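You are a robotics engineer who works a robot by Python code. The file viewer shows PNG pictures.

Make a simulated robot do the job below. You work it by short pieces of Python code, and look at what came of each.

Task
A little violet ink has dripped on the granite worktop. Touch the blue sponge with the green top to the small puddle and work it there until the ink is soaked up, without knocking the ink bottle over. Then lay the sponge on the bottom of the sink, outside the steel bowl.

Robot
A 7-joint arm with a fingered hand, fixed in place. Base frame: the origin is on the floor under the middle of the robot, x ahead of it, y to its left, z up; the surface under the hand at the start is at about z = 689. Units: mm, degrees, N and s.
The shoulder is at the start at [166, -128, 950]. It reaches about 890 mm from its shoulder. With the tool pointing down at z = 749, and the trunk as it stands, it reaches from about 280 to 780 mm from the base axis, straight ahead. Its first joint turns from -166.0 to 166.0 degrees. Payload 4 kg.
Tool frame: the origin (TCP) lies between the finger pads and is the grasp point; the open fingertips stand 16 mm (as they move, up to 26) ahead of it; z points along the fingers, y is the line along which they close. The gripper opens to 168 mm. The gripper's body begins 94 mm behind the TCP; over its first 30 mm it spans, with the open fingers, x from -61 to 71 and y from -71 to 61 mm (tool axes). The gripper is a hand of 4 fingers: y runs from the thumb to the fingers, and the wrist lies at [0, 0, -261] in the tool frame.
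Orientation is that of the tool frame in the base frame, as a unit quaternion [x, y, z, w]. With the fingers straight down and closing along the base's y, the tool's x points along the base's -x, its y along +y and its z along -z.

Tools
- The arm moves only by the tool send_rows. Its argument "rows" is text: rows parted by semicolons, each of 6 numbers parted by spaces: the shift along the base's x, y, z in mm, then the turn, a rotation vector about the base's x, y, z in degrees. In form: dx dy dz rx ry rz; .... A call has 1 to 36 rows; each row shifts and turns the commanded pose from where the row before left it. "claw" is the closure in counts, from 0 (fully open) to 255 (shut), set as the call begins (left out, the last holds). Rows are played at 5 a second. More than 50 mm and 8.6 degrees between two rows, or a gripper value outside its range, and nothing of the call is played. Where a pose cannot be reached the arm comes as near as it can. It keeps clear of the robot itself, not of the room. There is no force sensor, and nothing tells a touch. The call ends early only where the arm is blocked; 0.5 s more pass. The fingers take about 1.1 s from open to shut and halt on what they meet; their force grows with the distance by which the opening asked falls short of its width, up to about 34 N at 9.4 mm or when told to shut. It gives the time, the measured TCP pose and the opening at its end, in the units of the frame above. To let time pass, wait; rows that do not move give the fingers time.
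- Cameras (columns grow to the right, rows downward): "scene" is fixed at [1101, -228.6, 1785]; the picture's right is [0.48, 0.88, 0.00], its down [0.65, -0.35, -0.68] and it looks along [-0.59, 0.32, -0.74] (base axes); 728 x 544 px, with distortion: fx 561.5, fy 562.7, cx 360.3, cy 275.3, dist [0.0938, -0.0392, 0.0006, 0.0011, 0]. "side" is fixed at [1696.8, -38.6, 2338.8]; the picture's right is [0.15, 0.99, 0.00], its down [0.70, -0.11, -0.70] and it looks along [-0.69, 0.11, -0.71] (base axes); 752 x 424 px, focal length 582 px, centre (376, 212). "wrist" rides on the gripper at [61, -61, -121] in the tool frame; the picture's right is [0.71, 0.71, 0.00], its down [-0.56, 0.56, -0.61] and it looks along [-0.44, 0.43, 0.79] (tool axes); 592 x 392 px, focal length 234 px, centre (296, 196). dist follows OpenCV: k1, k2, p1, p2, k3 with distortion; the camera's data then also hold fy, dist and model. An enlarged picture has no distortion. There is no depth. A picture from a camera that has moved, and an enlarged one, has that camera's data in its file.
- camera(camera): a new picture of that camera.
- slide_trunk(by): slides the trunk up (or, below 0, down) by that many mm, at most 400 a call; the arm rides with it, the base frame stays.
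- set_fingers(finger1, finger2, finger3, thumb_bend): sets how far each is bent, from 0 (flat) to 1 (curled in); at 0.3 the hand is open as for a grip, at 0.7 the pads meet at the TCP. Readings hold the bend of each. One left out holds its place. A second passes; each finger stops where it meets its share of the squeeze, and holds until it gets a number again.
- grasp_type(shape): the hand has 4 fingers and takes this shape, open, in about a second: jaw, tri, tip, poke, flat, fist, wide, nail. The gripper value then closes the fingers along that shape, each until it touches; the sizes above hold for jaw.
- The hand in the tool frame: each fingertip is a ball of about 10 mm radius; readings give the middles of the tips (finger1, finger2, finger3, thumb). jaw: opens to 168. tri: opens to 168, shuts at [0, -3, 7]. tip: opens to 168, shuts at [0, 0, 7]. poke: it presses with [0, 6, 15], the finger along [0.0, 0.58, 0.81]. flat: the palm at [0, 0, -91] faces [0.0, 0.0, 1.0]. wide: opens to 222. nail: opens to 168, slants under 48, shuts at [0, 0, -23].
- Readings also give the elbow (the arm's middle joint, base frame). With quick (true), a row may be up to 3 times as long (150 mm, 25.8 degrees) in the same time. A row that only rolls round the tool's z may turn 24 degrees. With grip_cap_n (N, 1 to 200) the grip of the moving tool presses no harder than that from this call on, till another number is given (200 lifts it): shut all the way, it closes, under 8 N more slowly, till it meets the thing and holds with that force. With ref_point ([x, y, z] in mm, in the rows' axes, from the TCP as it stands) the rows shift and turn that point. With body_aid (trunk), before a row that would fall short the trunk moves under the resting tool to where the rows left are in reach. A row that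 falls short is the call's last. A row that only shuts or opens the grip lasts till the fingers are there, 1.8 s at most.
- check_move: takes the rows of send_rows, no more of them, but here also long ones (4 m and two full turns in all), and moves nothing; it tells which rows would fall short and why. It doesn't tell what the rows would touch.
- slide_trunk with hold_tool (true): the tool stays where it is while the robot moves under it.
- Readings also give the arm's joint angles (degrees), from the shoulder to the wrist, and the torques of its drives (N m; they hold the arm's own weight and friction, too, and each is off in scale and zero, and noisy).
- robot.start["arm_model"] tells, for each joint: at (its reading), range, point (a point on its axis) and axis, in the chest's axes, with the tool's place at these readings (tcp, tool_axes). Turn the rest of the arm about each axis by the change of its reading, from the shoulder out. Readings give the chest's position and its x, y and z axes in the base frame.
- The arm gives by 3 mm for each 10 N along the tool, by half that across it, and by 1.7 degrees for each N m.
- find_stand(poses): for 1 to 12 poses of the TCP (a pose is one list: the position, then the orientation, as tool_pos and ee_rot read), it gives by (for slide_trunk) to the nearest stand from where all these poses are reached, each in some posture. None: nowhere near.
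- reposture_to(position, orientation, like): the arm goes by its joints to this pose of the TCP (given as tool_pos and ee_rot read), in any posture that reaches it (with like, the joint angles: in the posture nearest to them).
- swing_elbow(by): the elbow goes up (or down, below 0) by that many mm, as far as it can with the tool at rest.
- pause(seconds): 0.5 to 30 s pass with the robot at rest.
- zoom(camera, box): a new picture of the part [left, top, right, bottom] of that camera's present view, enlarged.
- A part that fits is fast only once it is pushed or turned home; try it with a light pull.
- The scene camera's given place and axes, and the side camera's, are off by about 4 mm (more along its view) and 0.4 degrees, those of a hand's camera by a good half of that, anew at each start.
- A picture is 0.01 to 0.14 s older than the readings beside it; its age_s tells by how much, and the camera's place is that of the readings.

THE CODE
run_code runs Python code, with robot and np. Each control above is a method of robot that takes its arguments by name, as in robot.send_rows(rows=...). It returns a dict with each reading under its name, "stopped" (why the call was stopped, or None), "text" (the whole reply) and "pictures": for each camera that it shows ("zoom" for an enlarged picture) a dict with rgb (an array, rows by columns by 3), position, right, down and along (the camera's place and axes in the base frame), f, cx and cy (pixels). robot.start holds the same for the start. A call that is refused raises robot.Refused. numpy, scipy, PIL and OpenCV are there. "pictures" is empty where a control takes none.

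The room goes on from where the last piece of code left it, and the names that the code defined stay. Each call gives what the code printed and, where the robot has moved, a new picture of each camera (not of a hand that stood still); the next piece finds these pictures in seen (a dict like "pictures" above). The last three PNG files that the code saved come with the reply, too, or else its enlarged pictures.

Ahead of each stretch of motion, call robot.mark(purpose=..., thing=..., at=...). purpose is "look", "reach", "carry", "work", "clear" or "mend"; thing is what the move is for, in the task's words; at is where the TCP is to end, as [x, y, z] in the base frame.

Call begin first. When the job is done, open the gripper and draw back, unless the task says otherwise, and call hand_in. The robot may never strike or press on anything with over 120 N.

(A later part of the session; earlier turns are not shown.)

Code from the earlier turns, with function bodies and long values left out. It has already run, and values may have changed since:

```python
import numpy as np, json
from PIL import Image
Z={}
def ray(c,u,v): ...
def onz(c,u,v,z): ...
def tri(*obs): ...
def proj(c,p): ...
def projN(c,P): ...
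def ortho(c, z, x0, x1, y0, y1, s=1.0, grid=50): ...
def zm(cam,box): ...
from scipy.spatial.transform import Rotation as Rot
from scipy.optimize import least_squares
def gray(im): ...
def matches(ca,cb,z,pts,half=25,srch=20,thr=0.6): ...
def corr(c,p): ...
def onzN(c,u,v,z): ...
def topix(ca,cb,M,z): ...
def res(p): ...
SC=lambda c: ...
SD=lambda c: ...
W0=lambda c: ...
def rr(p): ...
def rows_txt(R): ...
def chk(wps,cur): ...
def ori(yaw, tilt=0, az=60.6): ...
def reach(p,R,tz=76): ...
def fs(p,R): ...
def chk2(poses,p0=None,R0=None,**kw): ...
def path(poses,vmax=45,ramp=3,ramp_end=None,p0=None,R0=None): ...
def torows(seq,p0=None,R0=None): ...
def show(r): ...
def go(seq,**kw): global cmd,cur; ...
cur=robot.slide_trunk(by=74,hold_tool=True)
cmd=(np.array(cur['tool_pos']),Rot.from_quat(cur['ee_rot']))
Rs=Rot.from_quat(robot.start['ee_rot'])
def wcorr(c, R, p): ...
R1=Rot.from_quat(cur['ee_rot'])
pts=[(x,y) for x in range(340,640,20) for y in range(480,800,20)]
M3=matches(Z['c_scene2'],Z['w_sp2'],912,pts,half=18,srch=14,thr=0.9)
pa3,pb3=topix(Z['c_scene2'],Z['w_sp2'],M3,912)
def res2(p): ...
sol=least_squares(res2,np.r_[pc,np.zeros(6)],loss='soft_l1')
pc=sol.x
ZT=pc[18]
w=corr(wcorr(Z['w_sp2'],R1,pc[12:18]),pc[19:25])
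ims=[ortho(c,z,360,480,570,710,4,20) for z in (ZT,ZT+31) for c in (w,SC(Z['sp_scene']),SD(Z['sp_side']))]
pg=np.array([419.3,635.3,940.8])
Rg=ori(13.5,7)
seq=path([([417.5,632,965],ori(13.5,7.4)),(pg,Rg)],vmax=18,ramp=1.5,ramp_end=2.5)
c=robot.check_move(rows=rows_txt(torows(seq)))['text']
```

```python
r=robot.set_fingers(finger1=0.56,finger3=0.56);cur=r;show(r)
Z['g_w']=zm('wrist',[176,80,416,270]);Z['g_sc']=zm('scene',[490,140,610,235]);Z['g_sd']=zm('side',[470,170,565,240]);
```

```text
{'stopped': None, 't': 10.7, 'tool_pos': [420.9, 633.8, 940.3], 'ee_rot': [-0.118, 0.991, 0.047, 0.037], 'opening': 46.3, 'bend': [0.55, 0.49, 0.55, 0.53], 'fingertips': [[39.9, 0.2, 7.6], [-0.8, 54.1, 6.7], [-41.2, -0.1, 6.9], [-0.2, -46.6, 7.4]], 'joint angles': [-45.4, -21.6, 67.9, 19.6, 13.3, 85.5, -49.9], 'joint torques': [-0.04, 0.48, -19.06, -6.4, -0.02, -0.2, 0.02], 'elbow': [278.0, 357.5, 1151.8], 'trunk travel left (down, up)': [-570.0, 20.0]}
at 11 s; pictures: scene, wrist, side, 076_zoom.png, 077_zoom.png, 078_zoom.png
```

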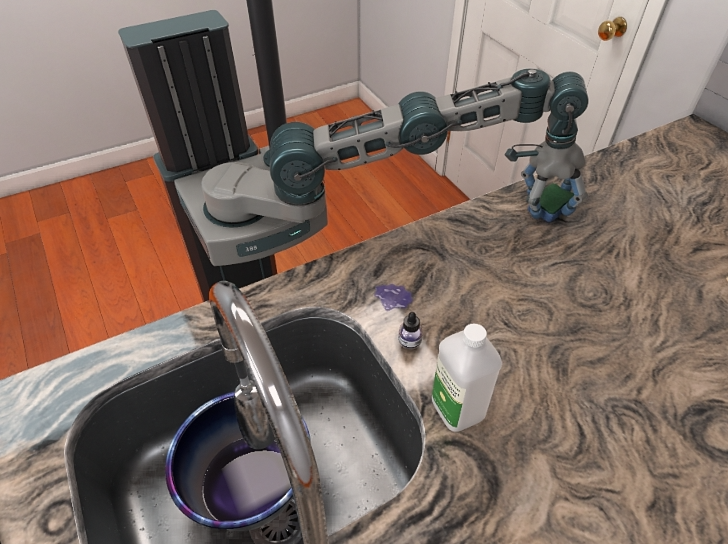

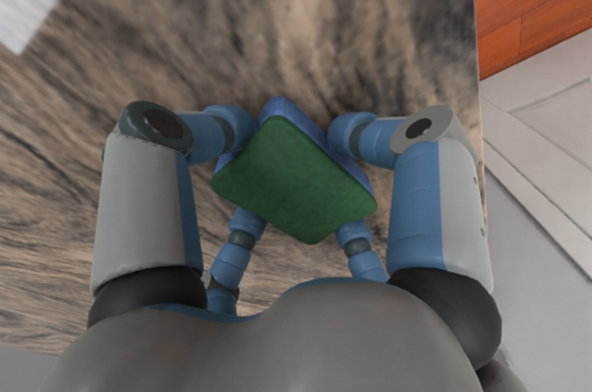

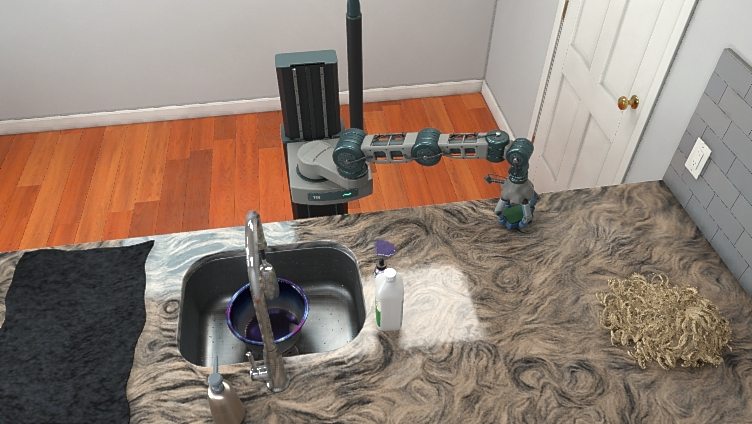

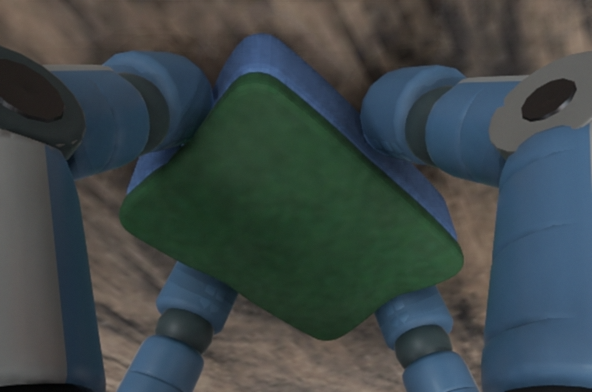

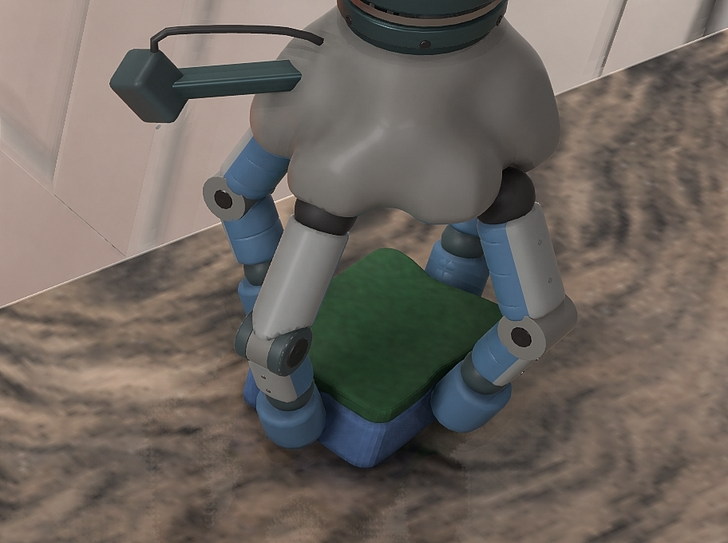

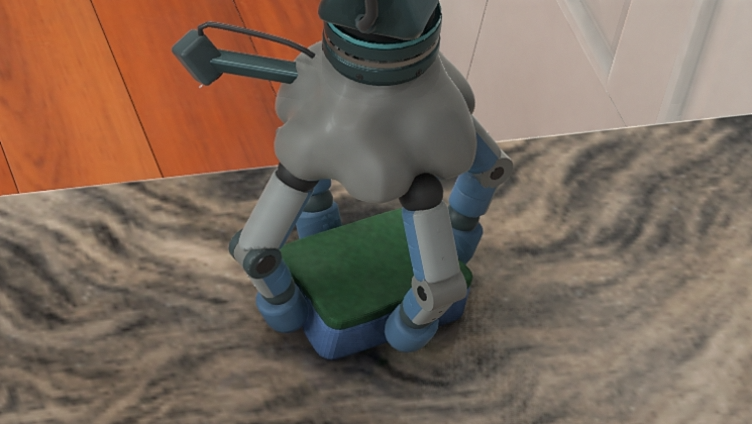

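```python
a,b=SC(Z['g_sc']),SD(Z['g_sd']);Rc=Rot.from_quat(cur['ee_rot']);pcur=np.array(cur['tool_pos'])
tool=lambda p:Rc.inv().apply(np.array(p)-pcur)
for n,p,q in [('f3 hub',(521,337),(424,293)),('thumb hub',(293,353),(263,262)),('f3 outer',(577,315),(468,285)),('cam',(146,86),(198,57)),('cam tip',(109,84),(172,48)),('cam top',(140,49),(192,30)),('cam low',(165,122),(206,85))]:
    P,e=tri((a,*p),(b,*q));print(n,P,e,tool(P),np.hypot(*tool(P)[:2]))
# puddle outline and bottle with the refined cameras
im=ortho(SD(Z['ink_side']),ZT,425,518,135,235,2,0).astype(int)
m=(im[...,2]>im[...,0]+12)&(im[...,2]>im[...,1]+20)
I,J=np.nonzero(m);PUD=np.c_[425+I/2,135+J/2];print(PUD.mean(0),PUD.min(0),PUD.max(0),len(PUD)/4)
print('ink cap',tri((SC(Z['ink_scene']),405,272),(SD(Z['ink_side']),304,134),(W0(Z['w_ink']),204,355)))
print('sink spots',tri((SC(Z['floor_scene']),347,219),(SD(Z['floor_side']),391,240),(W0(Z['floor_w']),296,170)))
ims=[ortho(c,689,450,700,-100,80,3,50) for c in (SC(Z['floor_scene']),SD(Z['floor_side']),W0(Z['floor_w']))]
Image.fromarray(np.hstack(ims)).save('floor.png')
```

```text
f3 hub [483.7 639.8 987.4] [0.1, 0.1] [-66.24  -5.13 -42.24] 66.4376682142734
thumb hub [442.3 565.1 980. ] [0.6, 0.6] [ -8.26 -68.21 -45.09] 68.70964898324536
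f3 outer [488.4 661.2 993.9] [0.8, 0.8] [-76.28  15.01 -46.22] 77.74091120459434
cam [ 358.8  542.5 1058.2] [0.2, 0.2] [  71.29  -63.65 -130.23] 95.56647815605655
cam tip [ 351.8  529.9 1059.6] [0.2, 0.2] [  80.86  -74.06 -133.34] 109.65042389164556
cam top [ 356.2  537.5 1075.5] [0.2, 0.2] [  73.5   -66.41 -148.08] 99.05631283112184
cam low [ 370.   545.1 1047.7] [0.3, 0.3] [  60.72  -64.68 -118.84] 88.71261860951168
[477.8  181.57] [438.  149.5] [515.5 217.5] 3699.75
ink cap (array([586.1, 153. , 991.8]), [1.4, 0.5, 0.9])
sink spots (array([582.7,   6.5, 695.2]), [1.9, 3.6, 5.2])
at 11 s; pictures: floor.png
```

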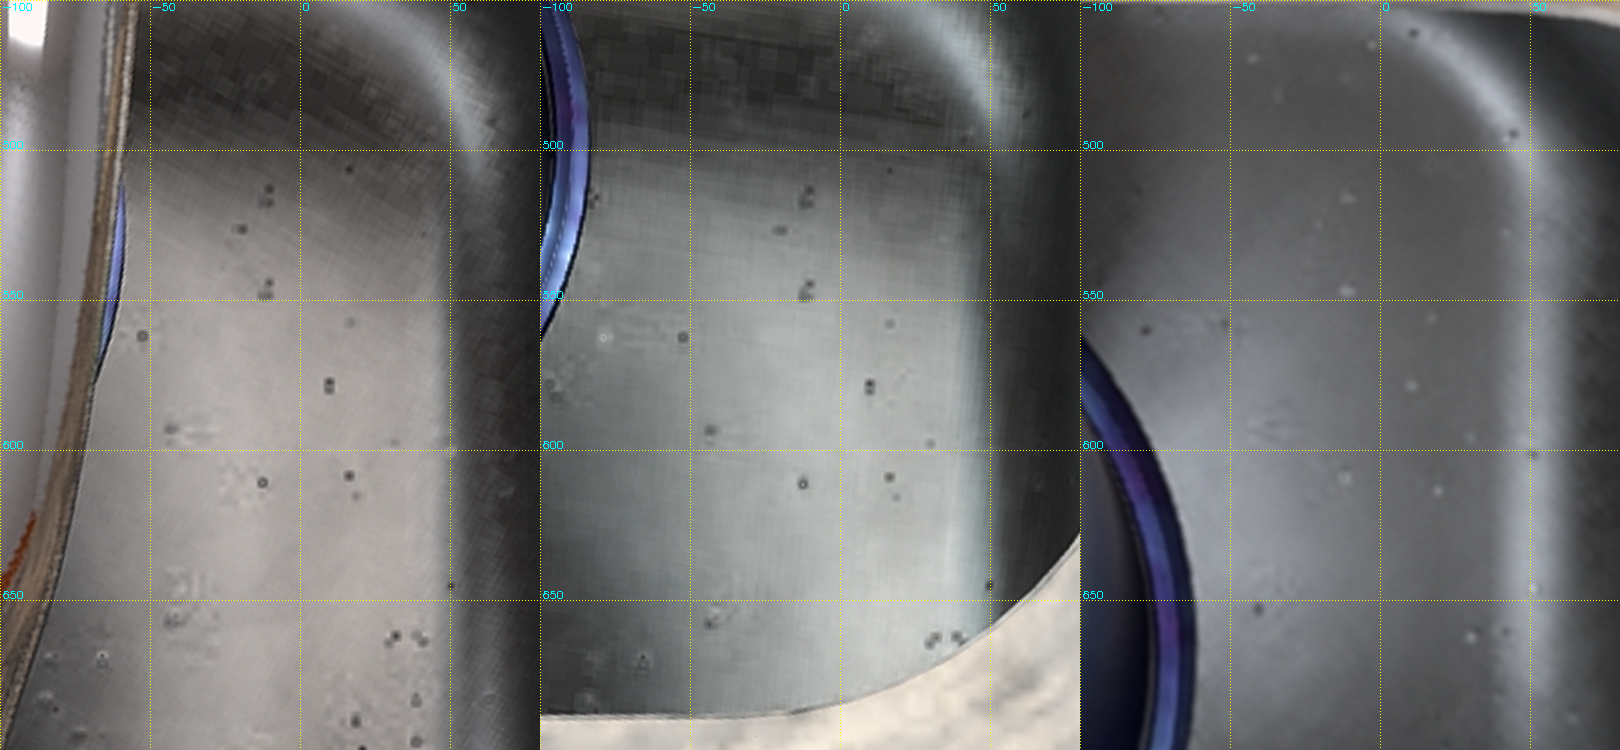

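```python
def handmodel(rs=(40,54,41,47)):
    S=[]
    for (dx,dy),r in zip([(1,0),(0,1),(-1,0),(0,-1)],rs):
        kn=66+(r-41)*0.55
        pts=[(r,7,12),((r+kn)/2,-18,12),(kn,-44,17),((kn+45)/2,-70,15),(45,-97,16),(40,-118,27)]
        S+=[(dx*a,dy*a,z,q) for a,z,q in pts]
    S+=[(0,0,-125,52),(0,0,-160,42),(0,0,-200,45),(0,0,-261,58),(68,-66,-132,19),(45,-45,-135,10)]
    return np.array(S,float)
Rg_meas=Rc; 
def oriS(yaw): return Rot.from_euler('z',yaw-13.5,degrees=True)*Rg   # sponge stays level
SPC=Rg.inv().apply([0,4,-10.5])  # sponge centre in tool
def spts():
    P=[]
    for u in np.linspace(-31,31,7):
        for v in np.linspace(-47,47,9):
            P.append(np.array([0,4,-10.5])+Rot.from_euler('z',13.5,degrees=True).apply([u,v,0]))
    return Rg.inv().apply(P)
SPP=spts()
def clr_ink(p,R):
    H=handmodel();C=p+R.apply(H[:,:3]);C=np.r_[C,p+R.apply(SPP)];rad=np.r_[H[:,3],np.zeros(len(SPP))]
    d=np.hypot(C[:,0]-586.5,C[:,1]-153);best=1e9
    for r,top in((21,955),(15,976),(8,995)):
        best=min(best,(np.hypot(np.maximum(d-r,0),np.maximum(C[:,2]-top,0))-rad).min())
    return best
for yaw in (13.5,20,25,30,35,40):
    R=oriS(yaw);out=[]
    for a in np.arange(0,360,15):
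        c=np.array([477+15*np.cos(np.radians(a)),182+15*np.sin(np.radians(a)),929.8])
        out.append(clr_ink(c-R.apply(SPC),R))
    print(yaw,round(min(out),1))
def clr_sink(p,R,rs):
    H=handmodel(rs);C=p+R.apply(H[:,:3]);rad=H[:,3]
    ins=8*np.clip((885-C[:,2])/190,0,1)+3
    q=np.abs(C[:,:2]-[618,-182])-(np.array([208,270])-100)
    sd=100-(np.linalg.norm(np.maximum(q,0),axis=1)+np.minimum(q.max(1),0))-ins
    dw=np.hypot(np.maximum(sd,0),np.maximum(C[:,2]-914.4,0))-rad
    d=np.hypot(C[:,0]-597,C[:,1]+209)
    db=np.hypot(np.maximum(d-(127-25*np.clip((815-C[:,2])/100,0,1)),0),np.maximum(C[:,2]-828,0))-rad
    return dw.min(),db.min()
res_=[]
for yaw in range(-90,181,15):
    R=oriS(yaw);best=None
    for x in range(500,741,10):
        for y in range(-50,11,5):
            cs=[clr_sink(np.array([x,y,z])-R.apply(SPC),R,(50,66,50,62)) for z in (704,740,780,820,860)]
            m=np.min(cs)
            if best is None or m>best[0]: best=(round(m,1),x,y,np.min(cs,0))
    print(yaw,best)
```

```text
13.5 15.8
20 20.5
25 24.7
30 23.3
35 21.9
40 21.0
-90 (np.float64(12.7), 710, -30, array([14.45, 12.67]))
-75 (np.float64(19.9), 710, -30, array([21.64, 19.85]))
-60 (np.float64(15.6), 710, -15, array([15.99, 15.59]))
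-45 (np.float64(13.9), 600, -5, array([13.87, 14.74]))
-30 (np.float64(8.3), 560, -10, array([8.5 , 8.26]))
-15 (np.float64(0.4), 730, -10, array([0.36, 0.45]))
0 (np.float64(-3.6), 510, -10, array([-3.55,  2.01]))
15 (np.float64(-4.9), 510, -5, array([-3.48, -4.88]))
30 (np.float64(-0.8), 730, 0, array([-0.68, -0.8 ]))
45 (np.float64(8.7), 730, -20, array([9.48, 8.65]))
60 (np.float64(10.1), 710, -5, array([10.06, 13.92]))
75 (np.float64(10.0), 700, -10, array([11.13,  9.96]))
90 (np.float64(14.6), 700, -20, array([15.31, 14.6 ]))
105 (np.float64(16.9), 680, -20, array([16.95, 17.34]))
120 (np.float64(13.9), 640, -15, array([16.6 , 13.87]))
135 (np.float64(13.7), 590, -10, array([15.26, 13.73]))
150 (np.float64(10.9), 510, -20, array([10.85, 14.92]))
165 (np.float64(7.6), 510, -30, array([11.32,  7.59]))
180 (np.float64(1.5), 700, -45, array([3.94, 1.46]))
at 11 s; pictures: none, as the robot has not moved
```

```python
Rw=oriS(25);cw=np.array([477,182,929.9]);pw=cw-Rw.apply(SPC);print(pw)
seq=path([([413,618,965],oriS(13.5)),([415,540,992],oriS(15)),([452,290,990],oriS(23)),(pw+[-2,8,24],Rw)],vmax=46,ramp=3,ramp_end=4)
c=robot.check_move(rows=rows_txt(torows(seq)))['text'];print(len(seq),c,min(clr_ink(*s) for s in seq))
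print(np.array([s[0] for s in seq]))
if c.startswith('every'):
    robot.mark(purpose='carry',thing='blue sponge with the green top, to the small puddle',at=seq[-1][0].tolist())
    r=go(seq)
    Z['h_w']=zm('wrist',[176,80,416,270]);Z['h_sc']=zm('scene',[320,220,480,360]);Z['h_sd']=zm('side',[335,205,435,290]);
```

```text
[477.8  178.08 940.4 ]
13 every row is in reach
fingertips at the last pose, as now bent (base frame): [[440.0, 169.0, 954.0], [453.0, 235.0, 962.0], [513.0, 203.0, 960.0], [496.0, 145.0, 953.0]] 42.98304522317665
[[416.25 629.85 950.78]
 [413.09 606.87 972.11]
 [414.08 566.22 988.44]
 [416.   521.07 991.99]
 [420.25 475.78 991.89]
 [426.49 430.71 991.66]
 [434.04 385.85 991.3 ]
 [442.33 341.11 990.79]
 [450.8  296.42 990.11]
 [459.57 253.06 985.1 ]
 [467.89 217.61 974.89]
 [473.71 194.28 967.09]
 [475.8  186.08 964.4 ]]
{'stopped': None, 't': 13.8, 'tool_pos': [477.1, 183.9, 965.7], 'ee_rot': [-0.217, 0.974, 0.052, 0.033], 'opening': 46.3, 'bend': [0.55, 0.49, 0.55, 0.53], 'fingertips': [[39.9, 0.2, 7.6], [-0.8, 54.1, 6.7], [-41.2, -0.1, 6.9], [-0.2, -46.6, 7.4]], 'joint angles': [88.7, -133.3, 69.1, 11.7, 47.1, 94.2, -117.4], 'joint torques': [-0.22, 0.94, -19.16, -5.89, -0.22, -0.16, 0.1], 'elbow': [246.2, 11.9, 1146.2], 'trunk travel left (down, up)': [-578.0, 12.0]}
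pos err [ 1.3  -2.18  1.3 ] rot err [-0.02 -0.26  0.1 ]
at 14 s; pictures: scene, wrist, side, 082_zoom.png, 083_zoom.png, 084_zoom.png
```

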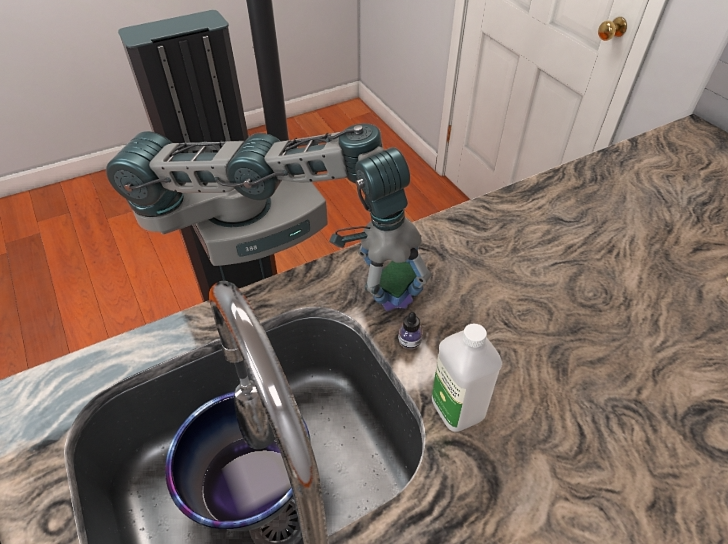

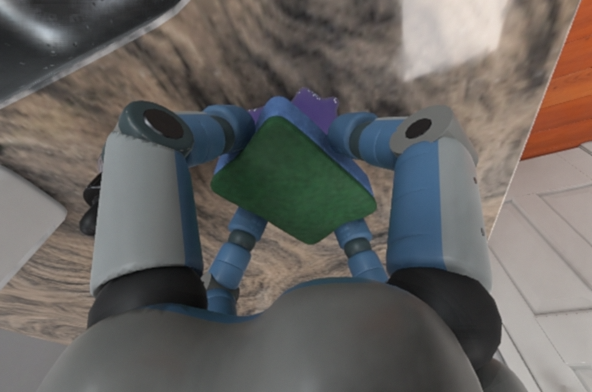

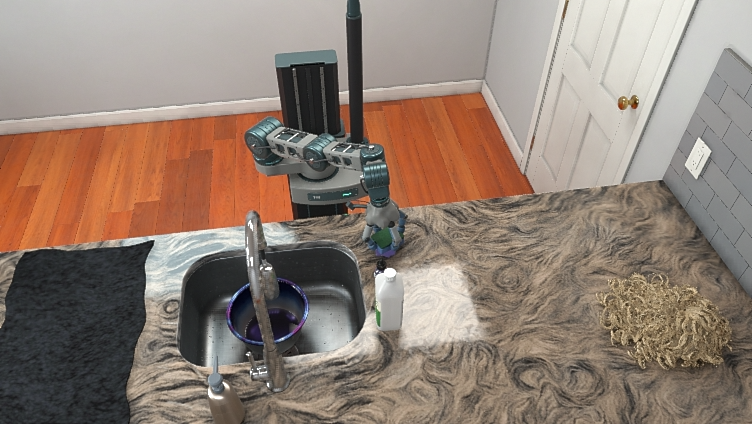

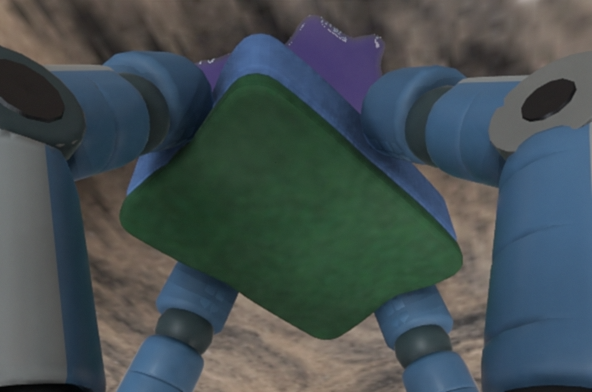

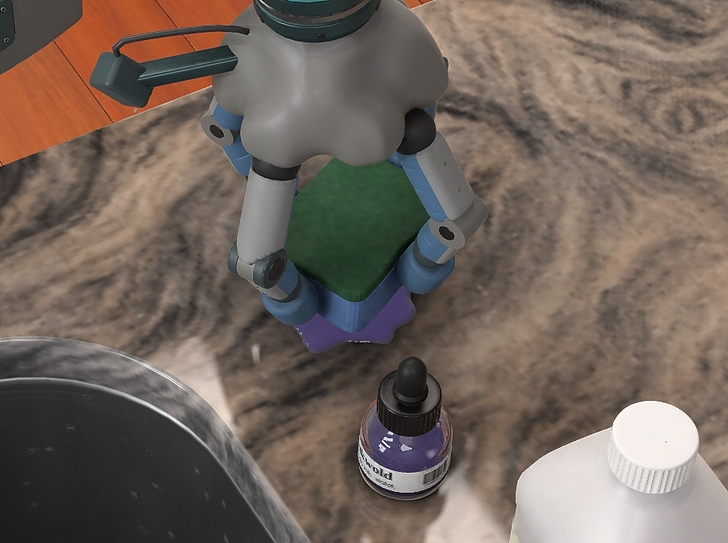

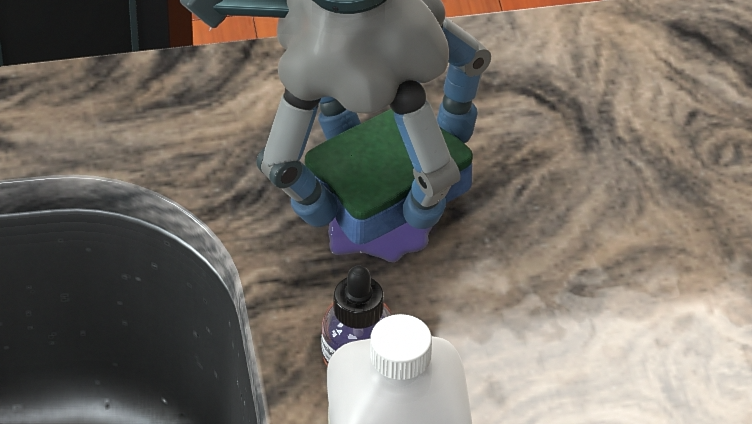

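```python
def wipe_seq(pc_,z,rad=14,loops=3,n=10,a0=90):
    out=[]
    N=loops*n
    for i in range(1,N+1):
        rr_=rad*min(1,i/4);a=np.radians(a0+360*i/n)
        out.append((np.array([pc_[0]+rr_*np.cos(a),pc_[1]+rr_*np.sin(a),z]),Rw))
    return out
down=path([(np.array([pw[0],pw[1],938.3]),Rw)],vmax=11,ramp=1,ramp_end=2.5)
ws=wipe_seq(pw,938.3)
print(len(down),robot.check_move(rows=rows_txt(torows(down+ws)))['text'])
for yaw in (-35,-45,-55,-65):
    R=oriS(yaw);L=[]
    for x in range(540,721,20):
        best=None
        for y in range(-40,11,2):
            m=np.min([clr_sink(np.array([x,y,z])-R.apply(SPC),R,(50,66,50,62)) for z in (704,730,760,790,820,850,880)])
            if best is None or m>best[2]: best=(x,y,round(float(m)))
        L.append(best)
    print(yaw,L)
R=oriS(-50)
print(chk2([([pw[0],pw[1],938],Rw),([475,160,1000],Rw),([520,20,1000],oriS(-10)),([600,-10,960],R),([600,-10,714],R)],cmd[0],cmd[1]))
```

```text
4 every row is in reach
fingertips at the last pose, as now bent (base frame): [[442.0, 175.0, 927.0], [455.0, 241.0, 936.0], [515.0, 209.0, 934.0], [498.0, 151.0, 927.0]]
-35 [(540, 6, -6), (560, -10, 11), (580, -8, 8), (600, -4, 4), (620, 0, 1), (640, 0, 0), (660, 0, 0), (680, 0, 1), (700, -4, 5), (720, -12, 6)]
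-45 [(540, -4, -8), (560, -2, 11), (580, -2, 11), (600, -6, 13), (620, -4, 11), (640, -2, 9), (660, 0, 9), (680, -2, 9), (700, -4, 9), (720, -14, 8)]
-55 [(540, -16, -7), (560, 0, 5), (580, 0, 5), (600, -2, 7), (620, -6, 10), (640, -10, 14), (660, -8, 13), (680, -8, 13), (700, -10, 14), (720, -18, 12)]
-65 [(540, -16, -9), (560, -2, -1), (580, -2, -1), (600, -4, 0), (620, -6, 2), (640, -10, 6), (660, -14, 11), (680, -18, 15), (700, -20, 16), (720, -26, 14)]
every row is in reach
fingertips at the last pose, as now bent (base frame): [[576.0, 20.0, 703.0], [642.0, 24.0, 711.0], [627.0, -42.0, 710.0], [566.0, -41.0, 702.0]]
at 14 s; pictures: scene, wrist, side
```

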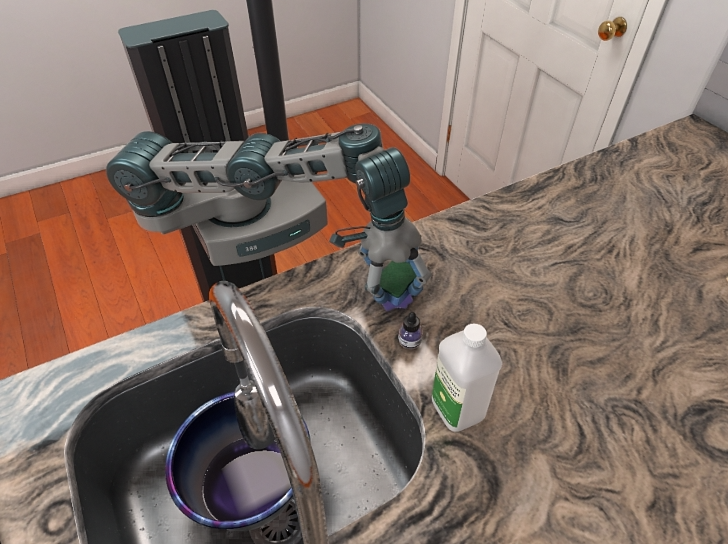

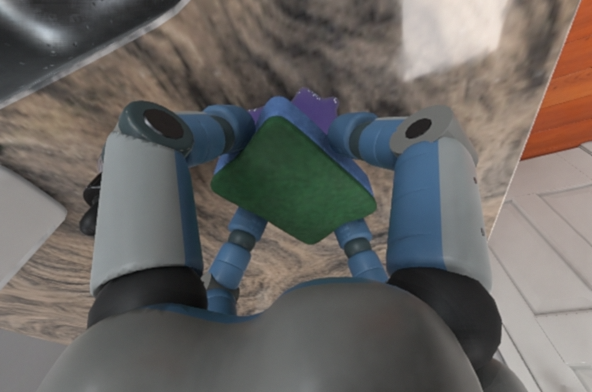

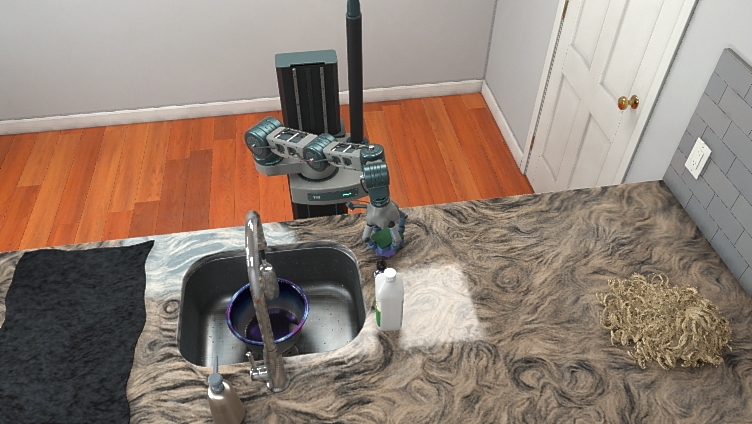

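```python
pw2=pw+[-1.2,1.8,0]
down=path([(np.array([pw2[0],pw2[1],938.0]),Rw)],vmax=11,ramp=1,ramp_end=2.5)
robot.mark(purpose='work',thing='small puddle of violet ink, with the blue sponge',at=down[-1][0].tolist())
r=go(down)
Z['h_w']=zm('wrist',[176,60,416,250]);Z['h_sc']=zm('scene',[340,245,460,350]);Z['h_sd']=zm('side',[345,215,425,280]);
```

```text
{'stopped': None, 't': 14.9, 'tool_pos': [476.2, 179.3, 938.5], 'ee_rot': [-0.217, 0.974, 0.051, 0.033], 'opening': 46.3, 'bend': [0.55, 0.49, 0.55, 0.53], 'fingertips': [[39.9, 0.2, 7.6], [-0.8, 54.1, 6.7], [-41.2, -0.1, 6.9], [-0.2, -46.6, 7.4]], 'joint angles': [90.0, -134.5, 74.2, 7.0, 53.1, 93.8, -123.5], 'joint torques': [-0.25, 0.97, -18.24, -5.23, -0.21, -0.09, 0.05], 'elbow': [247.4, 19.9, 1123.8], 'trunk travel left (down, up)': [-578.0, 12.0]}
pos err [-0.4  -0.58  0.5 ] rot err [-0.13 -0.28  0.1 ]
at 15 s; pictures: scene, wrist, side, 090_zoom.png, 091_zoom.png, 092_zoom.png
```

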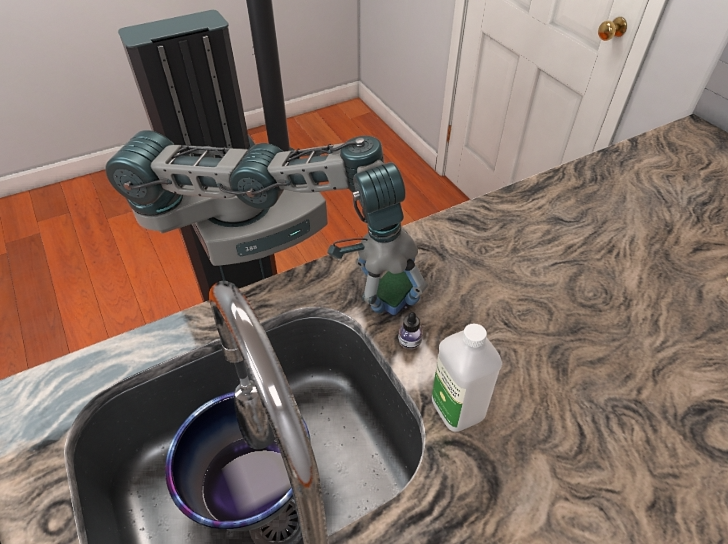

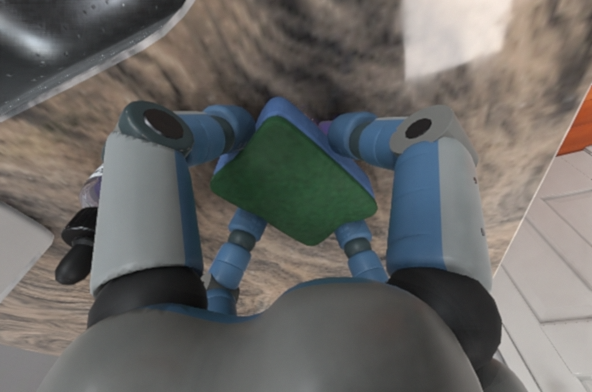

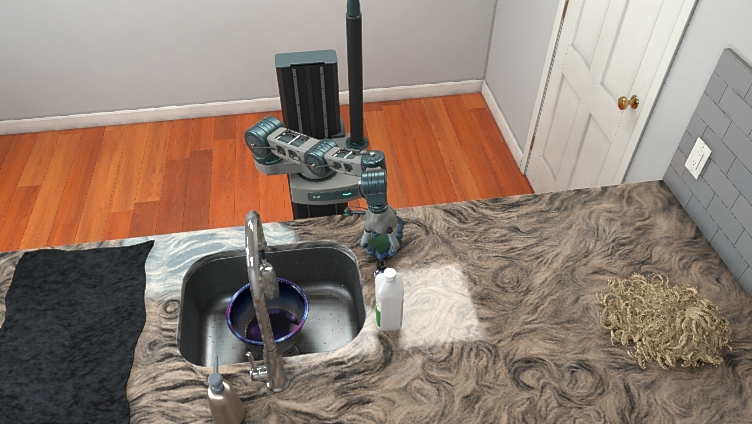

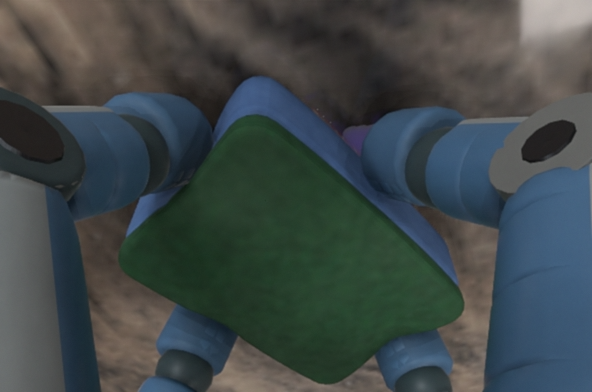

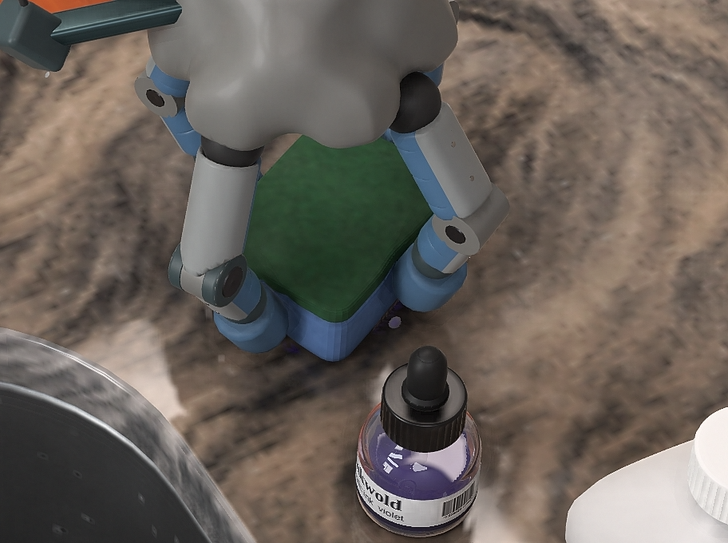

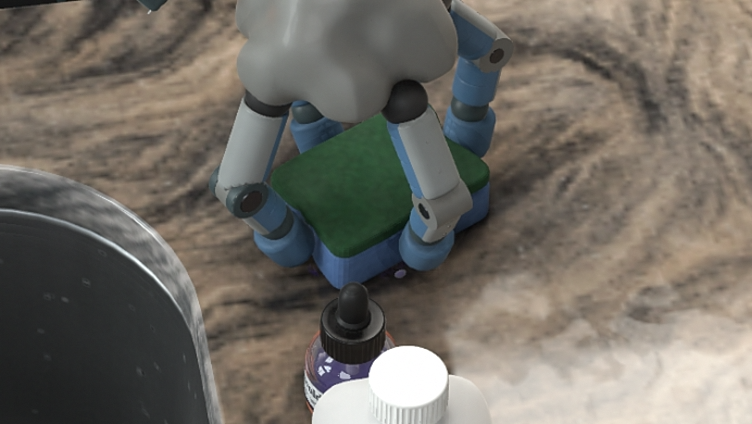

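```python
r=robot.swing_elbow(by=110);cur=r;print(r['text'])
print(np.array(r['tool_pos'])-cmd[0])
ws=wipe_seq(pw2,938.0,rad=15,loops=3,n=10,a0=90)
print(robot.check_move(rows=rows_txt(torows(ws)))['text'],min(clr_ink(*s) for s in ws))
```

```text
t: 15.8
tool_pos: [476.1, 179.2, 938.2]
ee_rot: [-0.217, 0.974, 0.051, 0.033]
opening: 45.9
shape: fingers
bend: [0.55, 0.49, 0.55, 0.53]
fingertips: [[39.9, 0.2, 7.6], [-0.8, 54.1, 6.7], [-41.2, -0.1, 6.9], [-0.2, -46.6, 7.4]]
joint angles: [85.2, -131.6, 72.3, 9.8, 64.0, 93.2, -132.5]
joint torques: [-0.27, 1.12, -17.75, -4.91, -0.19, -0.19, 0.09]
elbow: [253.6, 25.1, 1129.6]
out of reach, approached as far as the arm can: row 1
trunk travel left (down, up): [-570.0, 20.0]
chest position: [-1.2, -0.7, 1080.9]
chest axes: [[1.0, 0.0, 0.0003], [0.0, 1.0, 0.0001], [-0.0003, -0.0001, 1.0]]
[-0.5  -0.68  0.2 ]
every row is in reach
fingertips at the last pose, as now bent (base frame): [[441.0, 178.0, 927.0], [454.0, 243.0, 935.0], [514.0, 212.0, 934.0], [497.0, 153.0, 926.0]] 26.34237870003284
at 16 s; pictures: scene, wrist, side
```

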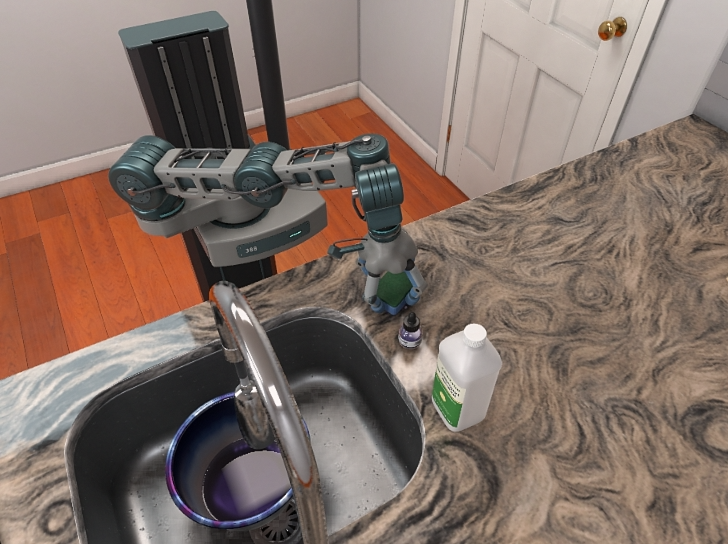

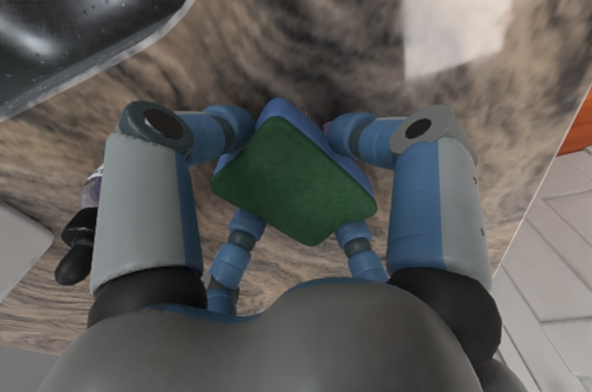

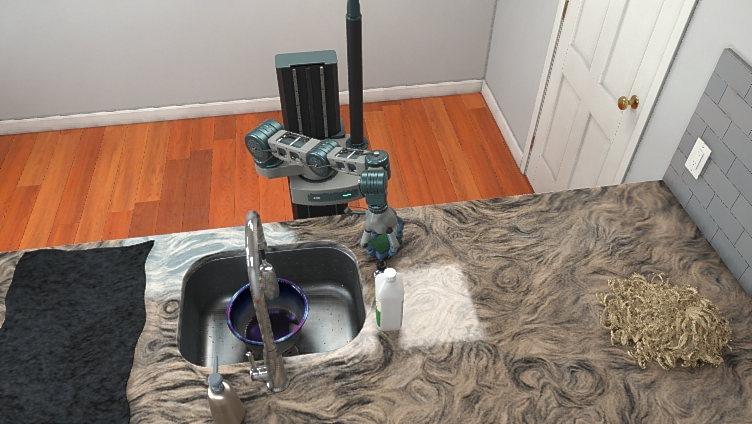

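```python
robot.mark(purpose='work',thing='small puddle of violet ink, with the blue sponge',at=ws[-1][0].tolist())
r=go(ws);print(r['text'])
Z['h_w']=zm('wrist',[176,40,416,230]);Z['h_sc']=zm('scene',[340,245,460,350]);Z['h_sd']=zm('side',[345,215,425,280]);
```

```text
{'stopped': None, 't': 22.2, 'tool_pos': [478.0, 194.7, 938.4], 'ee_rot': [-0.218, 0.974, 0.051, 0.034], 'opening': 45.4, 'bend': [0.55, 0.49, 0.55, 0.54], 'fingertips': [[39.9, 0.2, 7.6], [0.3, 53.3, 7.5], [-41.2, -0.1, 6.9], [-0.2, -46.6, 7.4]], 'joint angles': [79.3, -128.4, 70.6, 11.7, 67.0, 92.7, -132.8], 'joint torques': [-0.11, -0.23, -17.19, -4.64, -0.05, 0.33, 0.01], 'elbow': [261.6, 36.6, 1129.5], 'trunk travel left (down, up)': [-566.0, 24.0]}
pos err [ 1.4  -0.18  0.4 ] rot err [-0.11 -0.4   0.21]
t: 22.2
tool_pos: [478.0, 194.7, 938.4]
ee_rot: [-0.218, 0.974, 0.051, 0.034]
opening: 45.4
shape: fingers
bend: [0.55, 0.49, 0.55, 0.54]
fingertips: [[39.9, 0.2, 7.6], [0.3, 53.3, 7.5], [-41.2, -0.1, 6.9], [-0.2, -46.6, 7.4]]
joint angles: [79.3, -128.4, 70.6, 11.7, 67.0, 92.7, -132.8]
joint torques: [-0.11, -0.23, -17.19, -4.64, -0.05, 0.33, 0.01]
elbow: [261.6, 36.6, 1129.5]
joints allow a turn about the tool's z of: [320.0, -70.0]
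trunk travel left (down, up): [-566.0, 24.0]
chest position: [-0.3, -0.0, 1075.4]
chest axes: [[1.0, 0.0, 0.0], [0.0, 1.0, 0.0001], [0.0, -0.0001, 1.0]]
at 22 s; pictures: scene, wrist, side, 098_zoom.png, 099_zoom.png, 100_zoom.png
```

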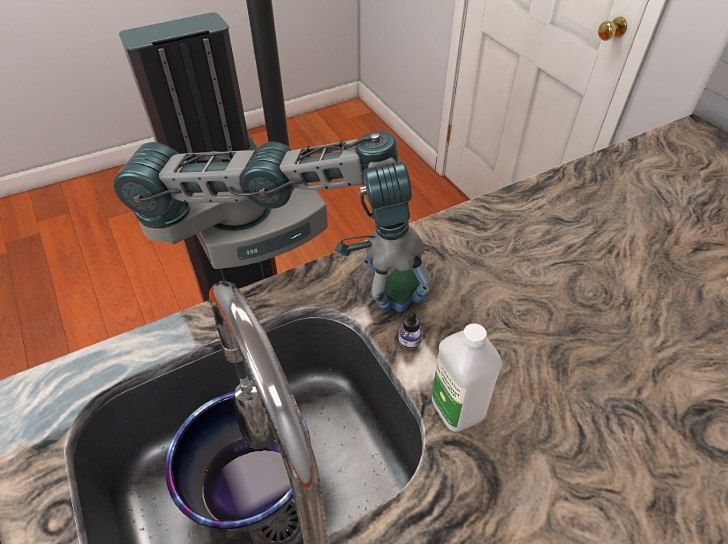

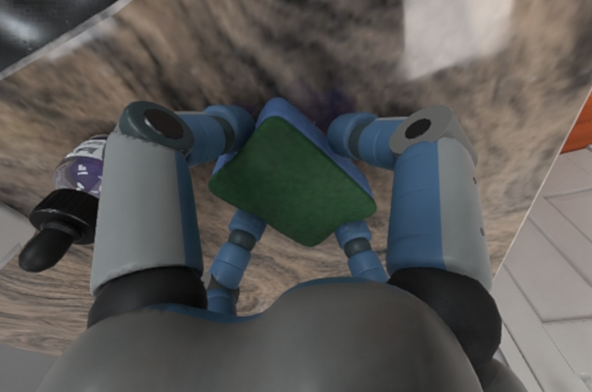

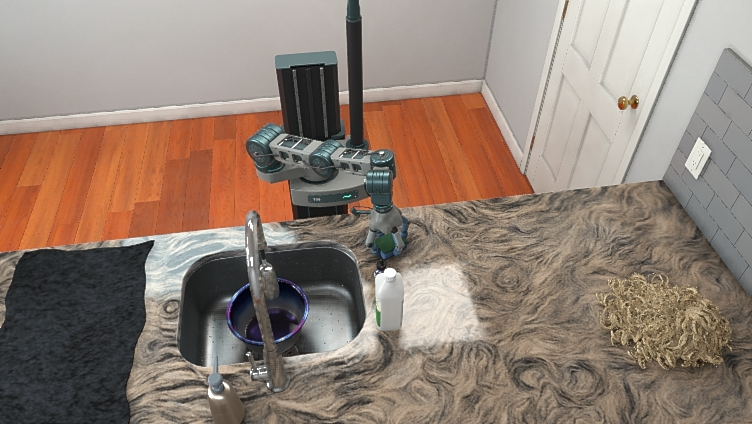

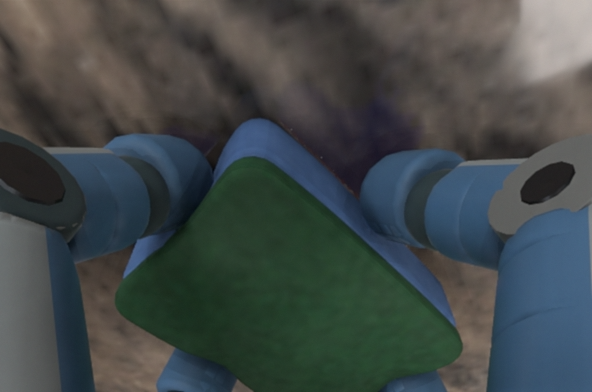

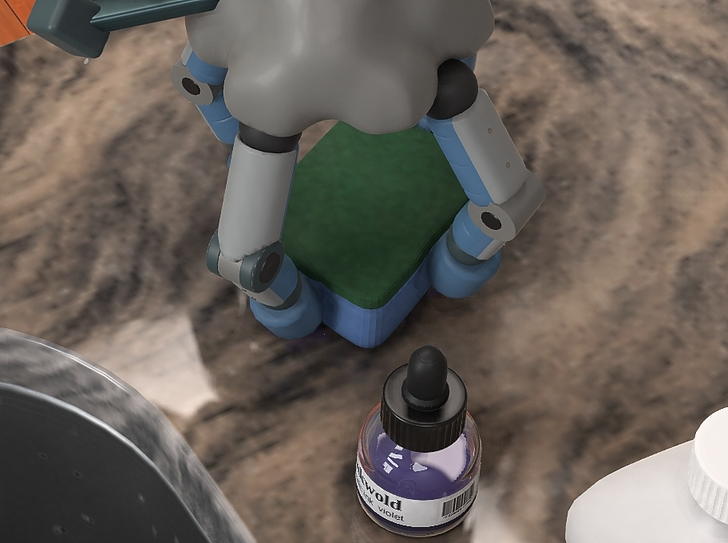

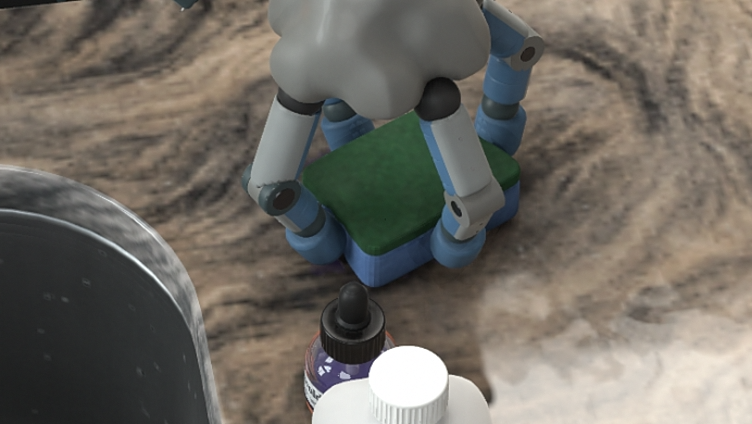

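```python
def WC(c): return wcorr(c,Rot.from_quat(cur['ee_rot']),pc[12:18])
def enh(im,g=1.0):
    f=(im/255.)**0.6*g
    m=f.mean(2,keepdims=True);return (np.clip(m+(f-m)*2.5,0,1)*255).astype('u1')
w=WC(Z['h_w'])
ims=[enh(ortho(c,ZT,410,540,120,250,4,20)) for c in (w,SC(Z['h_sc']),SD(Z['h_sd']))]
im0=[enh(ortho(c,ZT,410,540,120,250,4,20)) for c in (W0(Z['w_ink']),SC(Z['ink_scene']),SD(Z['ink_side']))]
Image.fromarray(np.vstack([np.hstack(ims),np.hstack(im0)])).save('res.png')
```

```text
at 22 s; pictures: res.png
```

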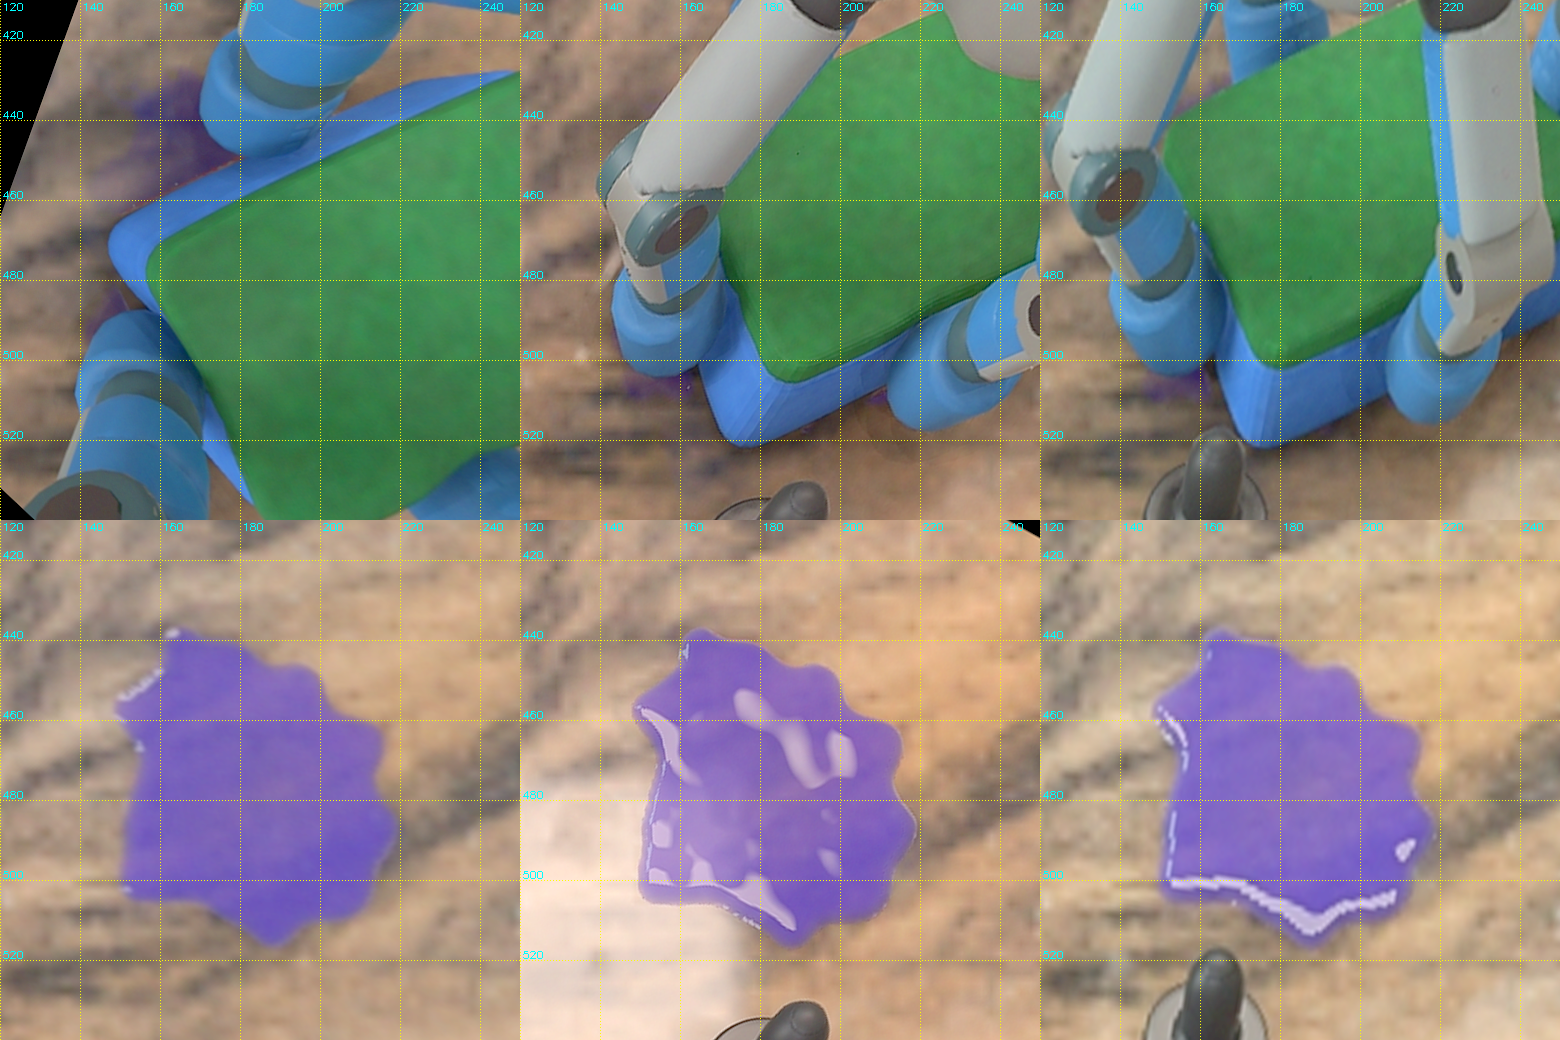

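```python
eu=np.array([np.cos(np.radians(25)),np.sin(np.radians(25)),0]);ev=np.array([-eu[1],eu[0],0])
base=np.array([pw2[0],pw2[1],937.6])
def oval(cu,cv,ru,rv,a0,a1,n):
    return [(base+eu*(cu+ru*np.cos(a))+ev*(cv+rv*np.sin(a)),Rw) for a in np.radians(np.linspace(a0,a1,n))]
print((cmd[0]-base)@eu,(cmd[0]-base)@ev)
ws=oval(-7,-1,27,16,90,90+360*2.75,34)
print(np.linalg.norm(np.array(torows(ws))[:,:3],axis=1).max(),min(clr_ink(*s) for s in ws))
c=robot.check_move(rows=rows_txt(torows(ws)))['text'];print(c)
```

```text
6.339273926110492 13.59461680554975
13.669125548562699 23.09013819849443
every row is in reach
fingertips at the last pose, as now bent (base frame): [[459.0, 171.0, 927.0], [473.0, 235.0, 935.0], [533.0, 205.0, 934.0], [515.0, 146.0, 926.0]]
at 22 s; pictures: scene, wrist, side
```

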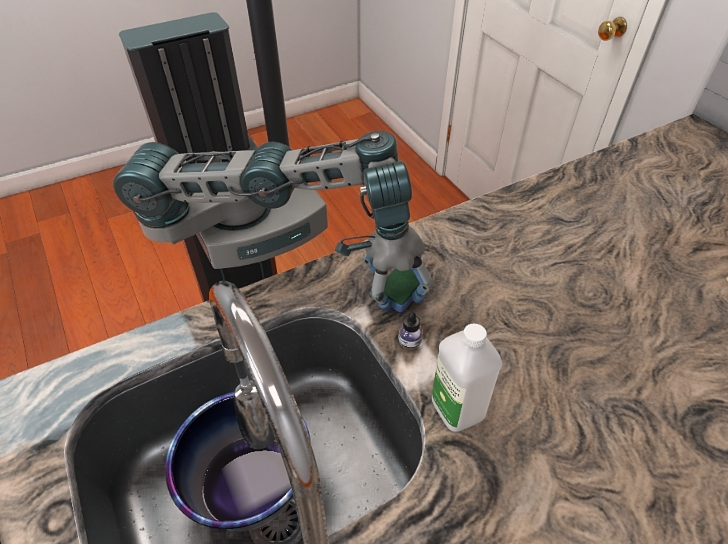

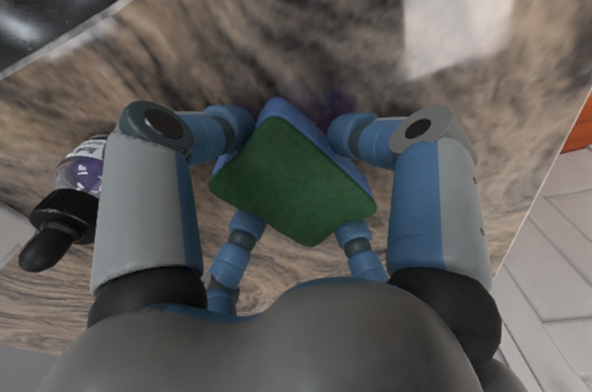

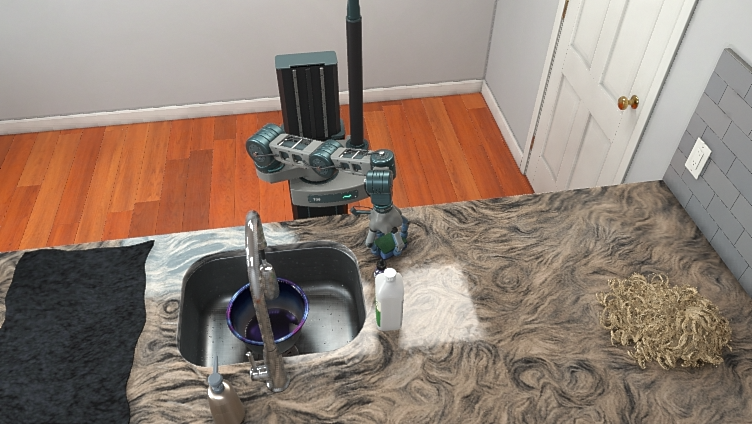

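```python
ws=oval(-7,-1,27,16,85,90+360*2.25,34)
c=robot.check_move(rows=rows_txt(torows(ws)))['text'];print(c)
if c.startswith('every'):
    robot.mark(purpose='work',thing='small puddle of violet ink, with the blue sponge',at=ws[-1][0].tolist())
    r=go(ws);print(r['text'].split('elbow')[1])
    Z['h_w']=zm('wrist',[176,20,416,230]);Z['h_sc']=zm('scene',[340,245,460,350]);Z['h_sd']=zm('side',[345,215,425,280]);
    ims=[enh(ortho(c,ZT,400,550,110,250,3.6,20)) for c in (WC(Z['h_w']),SC(Z['h_sc']),SD(Z['h_sd']))]
    Image.fromarray(np.hstack(ims)).save('res.png')
```

```text
every row is in reach
fingertips at the last pose, as now bent (base frame): [[411.0, 148.0, 927.0], [424.0, 212.0, 935.0], [484.0, 182.0, 934.0], [467.0, 123.0, 926.0]]
{'stopped': None, 't': 29.4, 'tool_pos': [447.9, 165.5, 938.8], 'ee_rot': [-0.216, 0.974, 0.054, 0.031], 'opening': 45.3, 'bend': [0.55, 0.49, 0.55, 0.54], 'fingertips': [[39.9, 0.2, 7.6], [0.3, 53.3, 7.5], [-41.2, -0.1, 6.9], [0.9, -45.2, 6.5]], 'joint angles': [88.9, -136.5, 69.5, 13.6, 81.7, 93.0, -149.1], 'joint torques': [0.0, 1.19, -17.42, -4.84, -0.16, -0.11, 0.06], 'elbow': [240.3, 22.1, 1134.0], 'trunk travel left (down, up)': [-560.0, 30.0]}
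pos err [1.69 0.9  1.2 ] rot err [0.16 0.02 0.01]
: [240.3, 22.1, 1134.0]
joints allow a turn about the tool's z of: [0.0, 0.0]
trunk travel left (down, up): [-560.0, 30.0]
chest position: [1.4, -0.5, 1076.7]
chest axes: [[1.0, 0.0001, 0.0], [-0.0001, 1.0, 0.0001], [0.0, -0.0001, 1.0]]
at 29 s; pictures: scene, wrist, side, res.png
```

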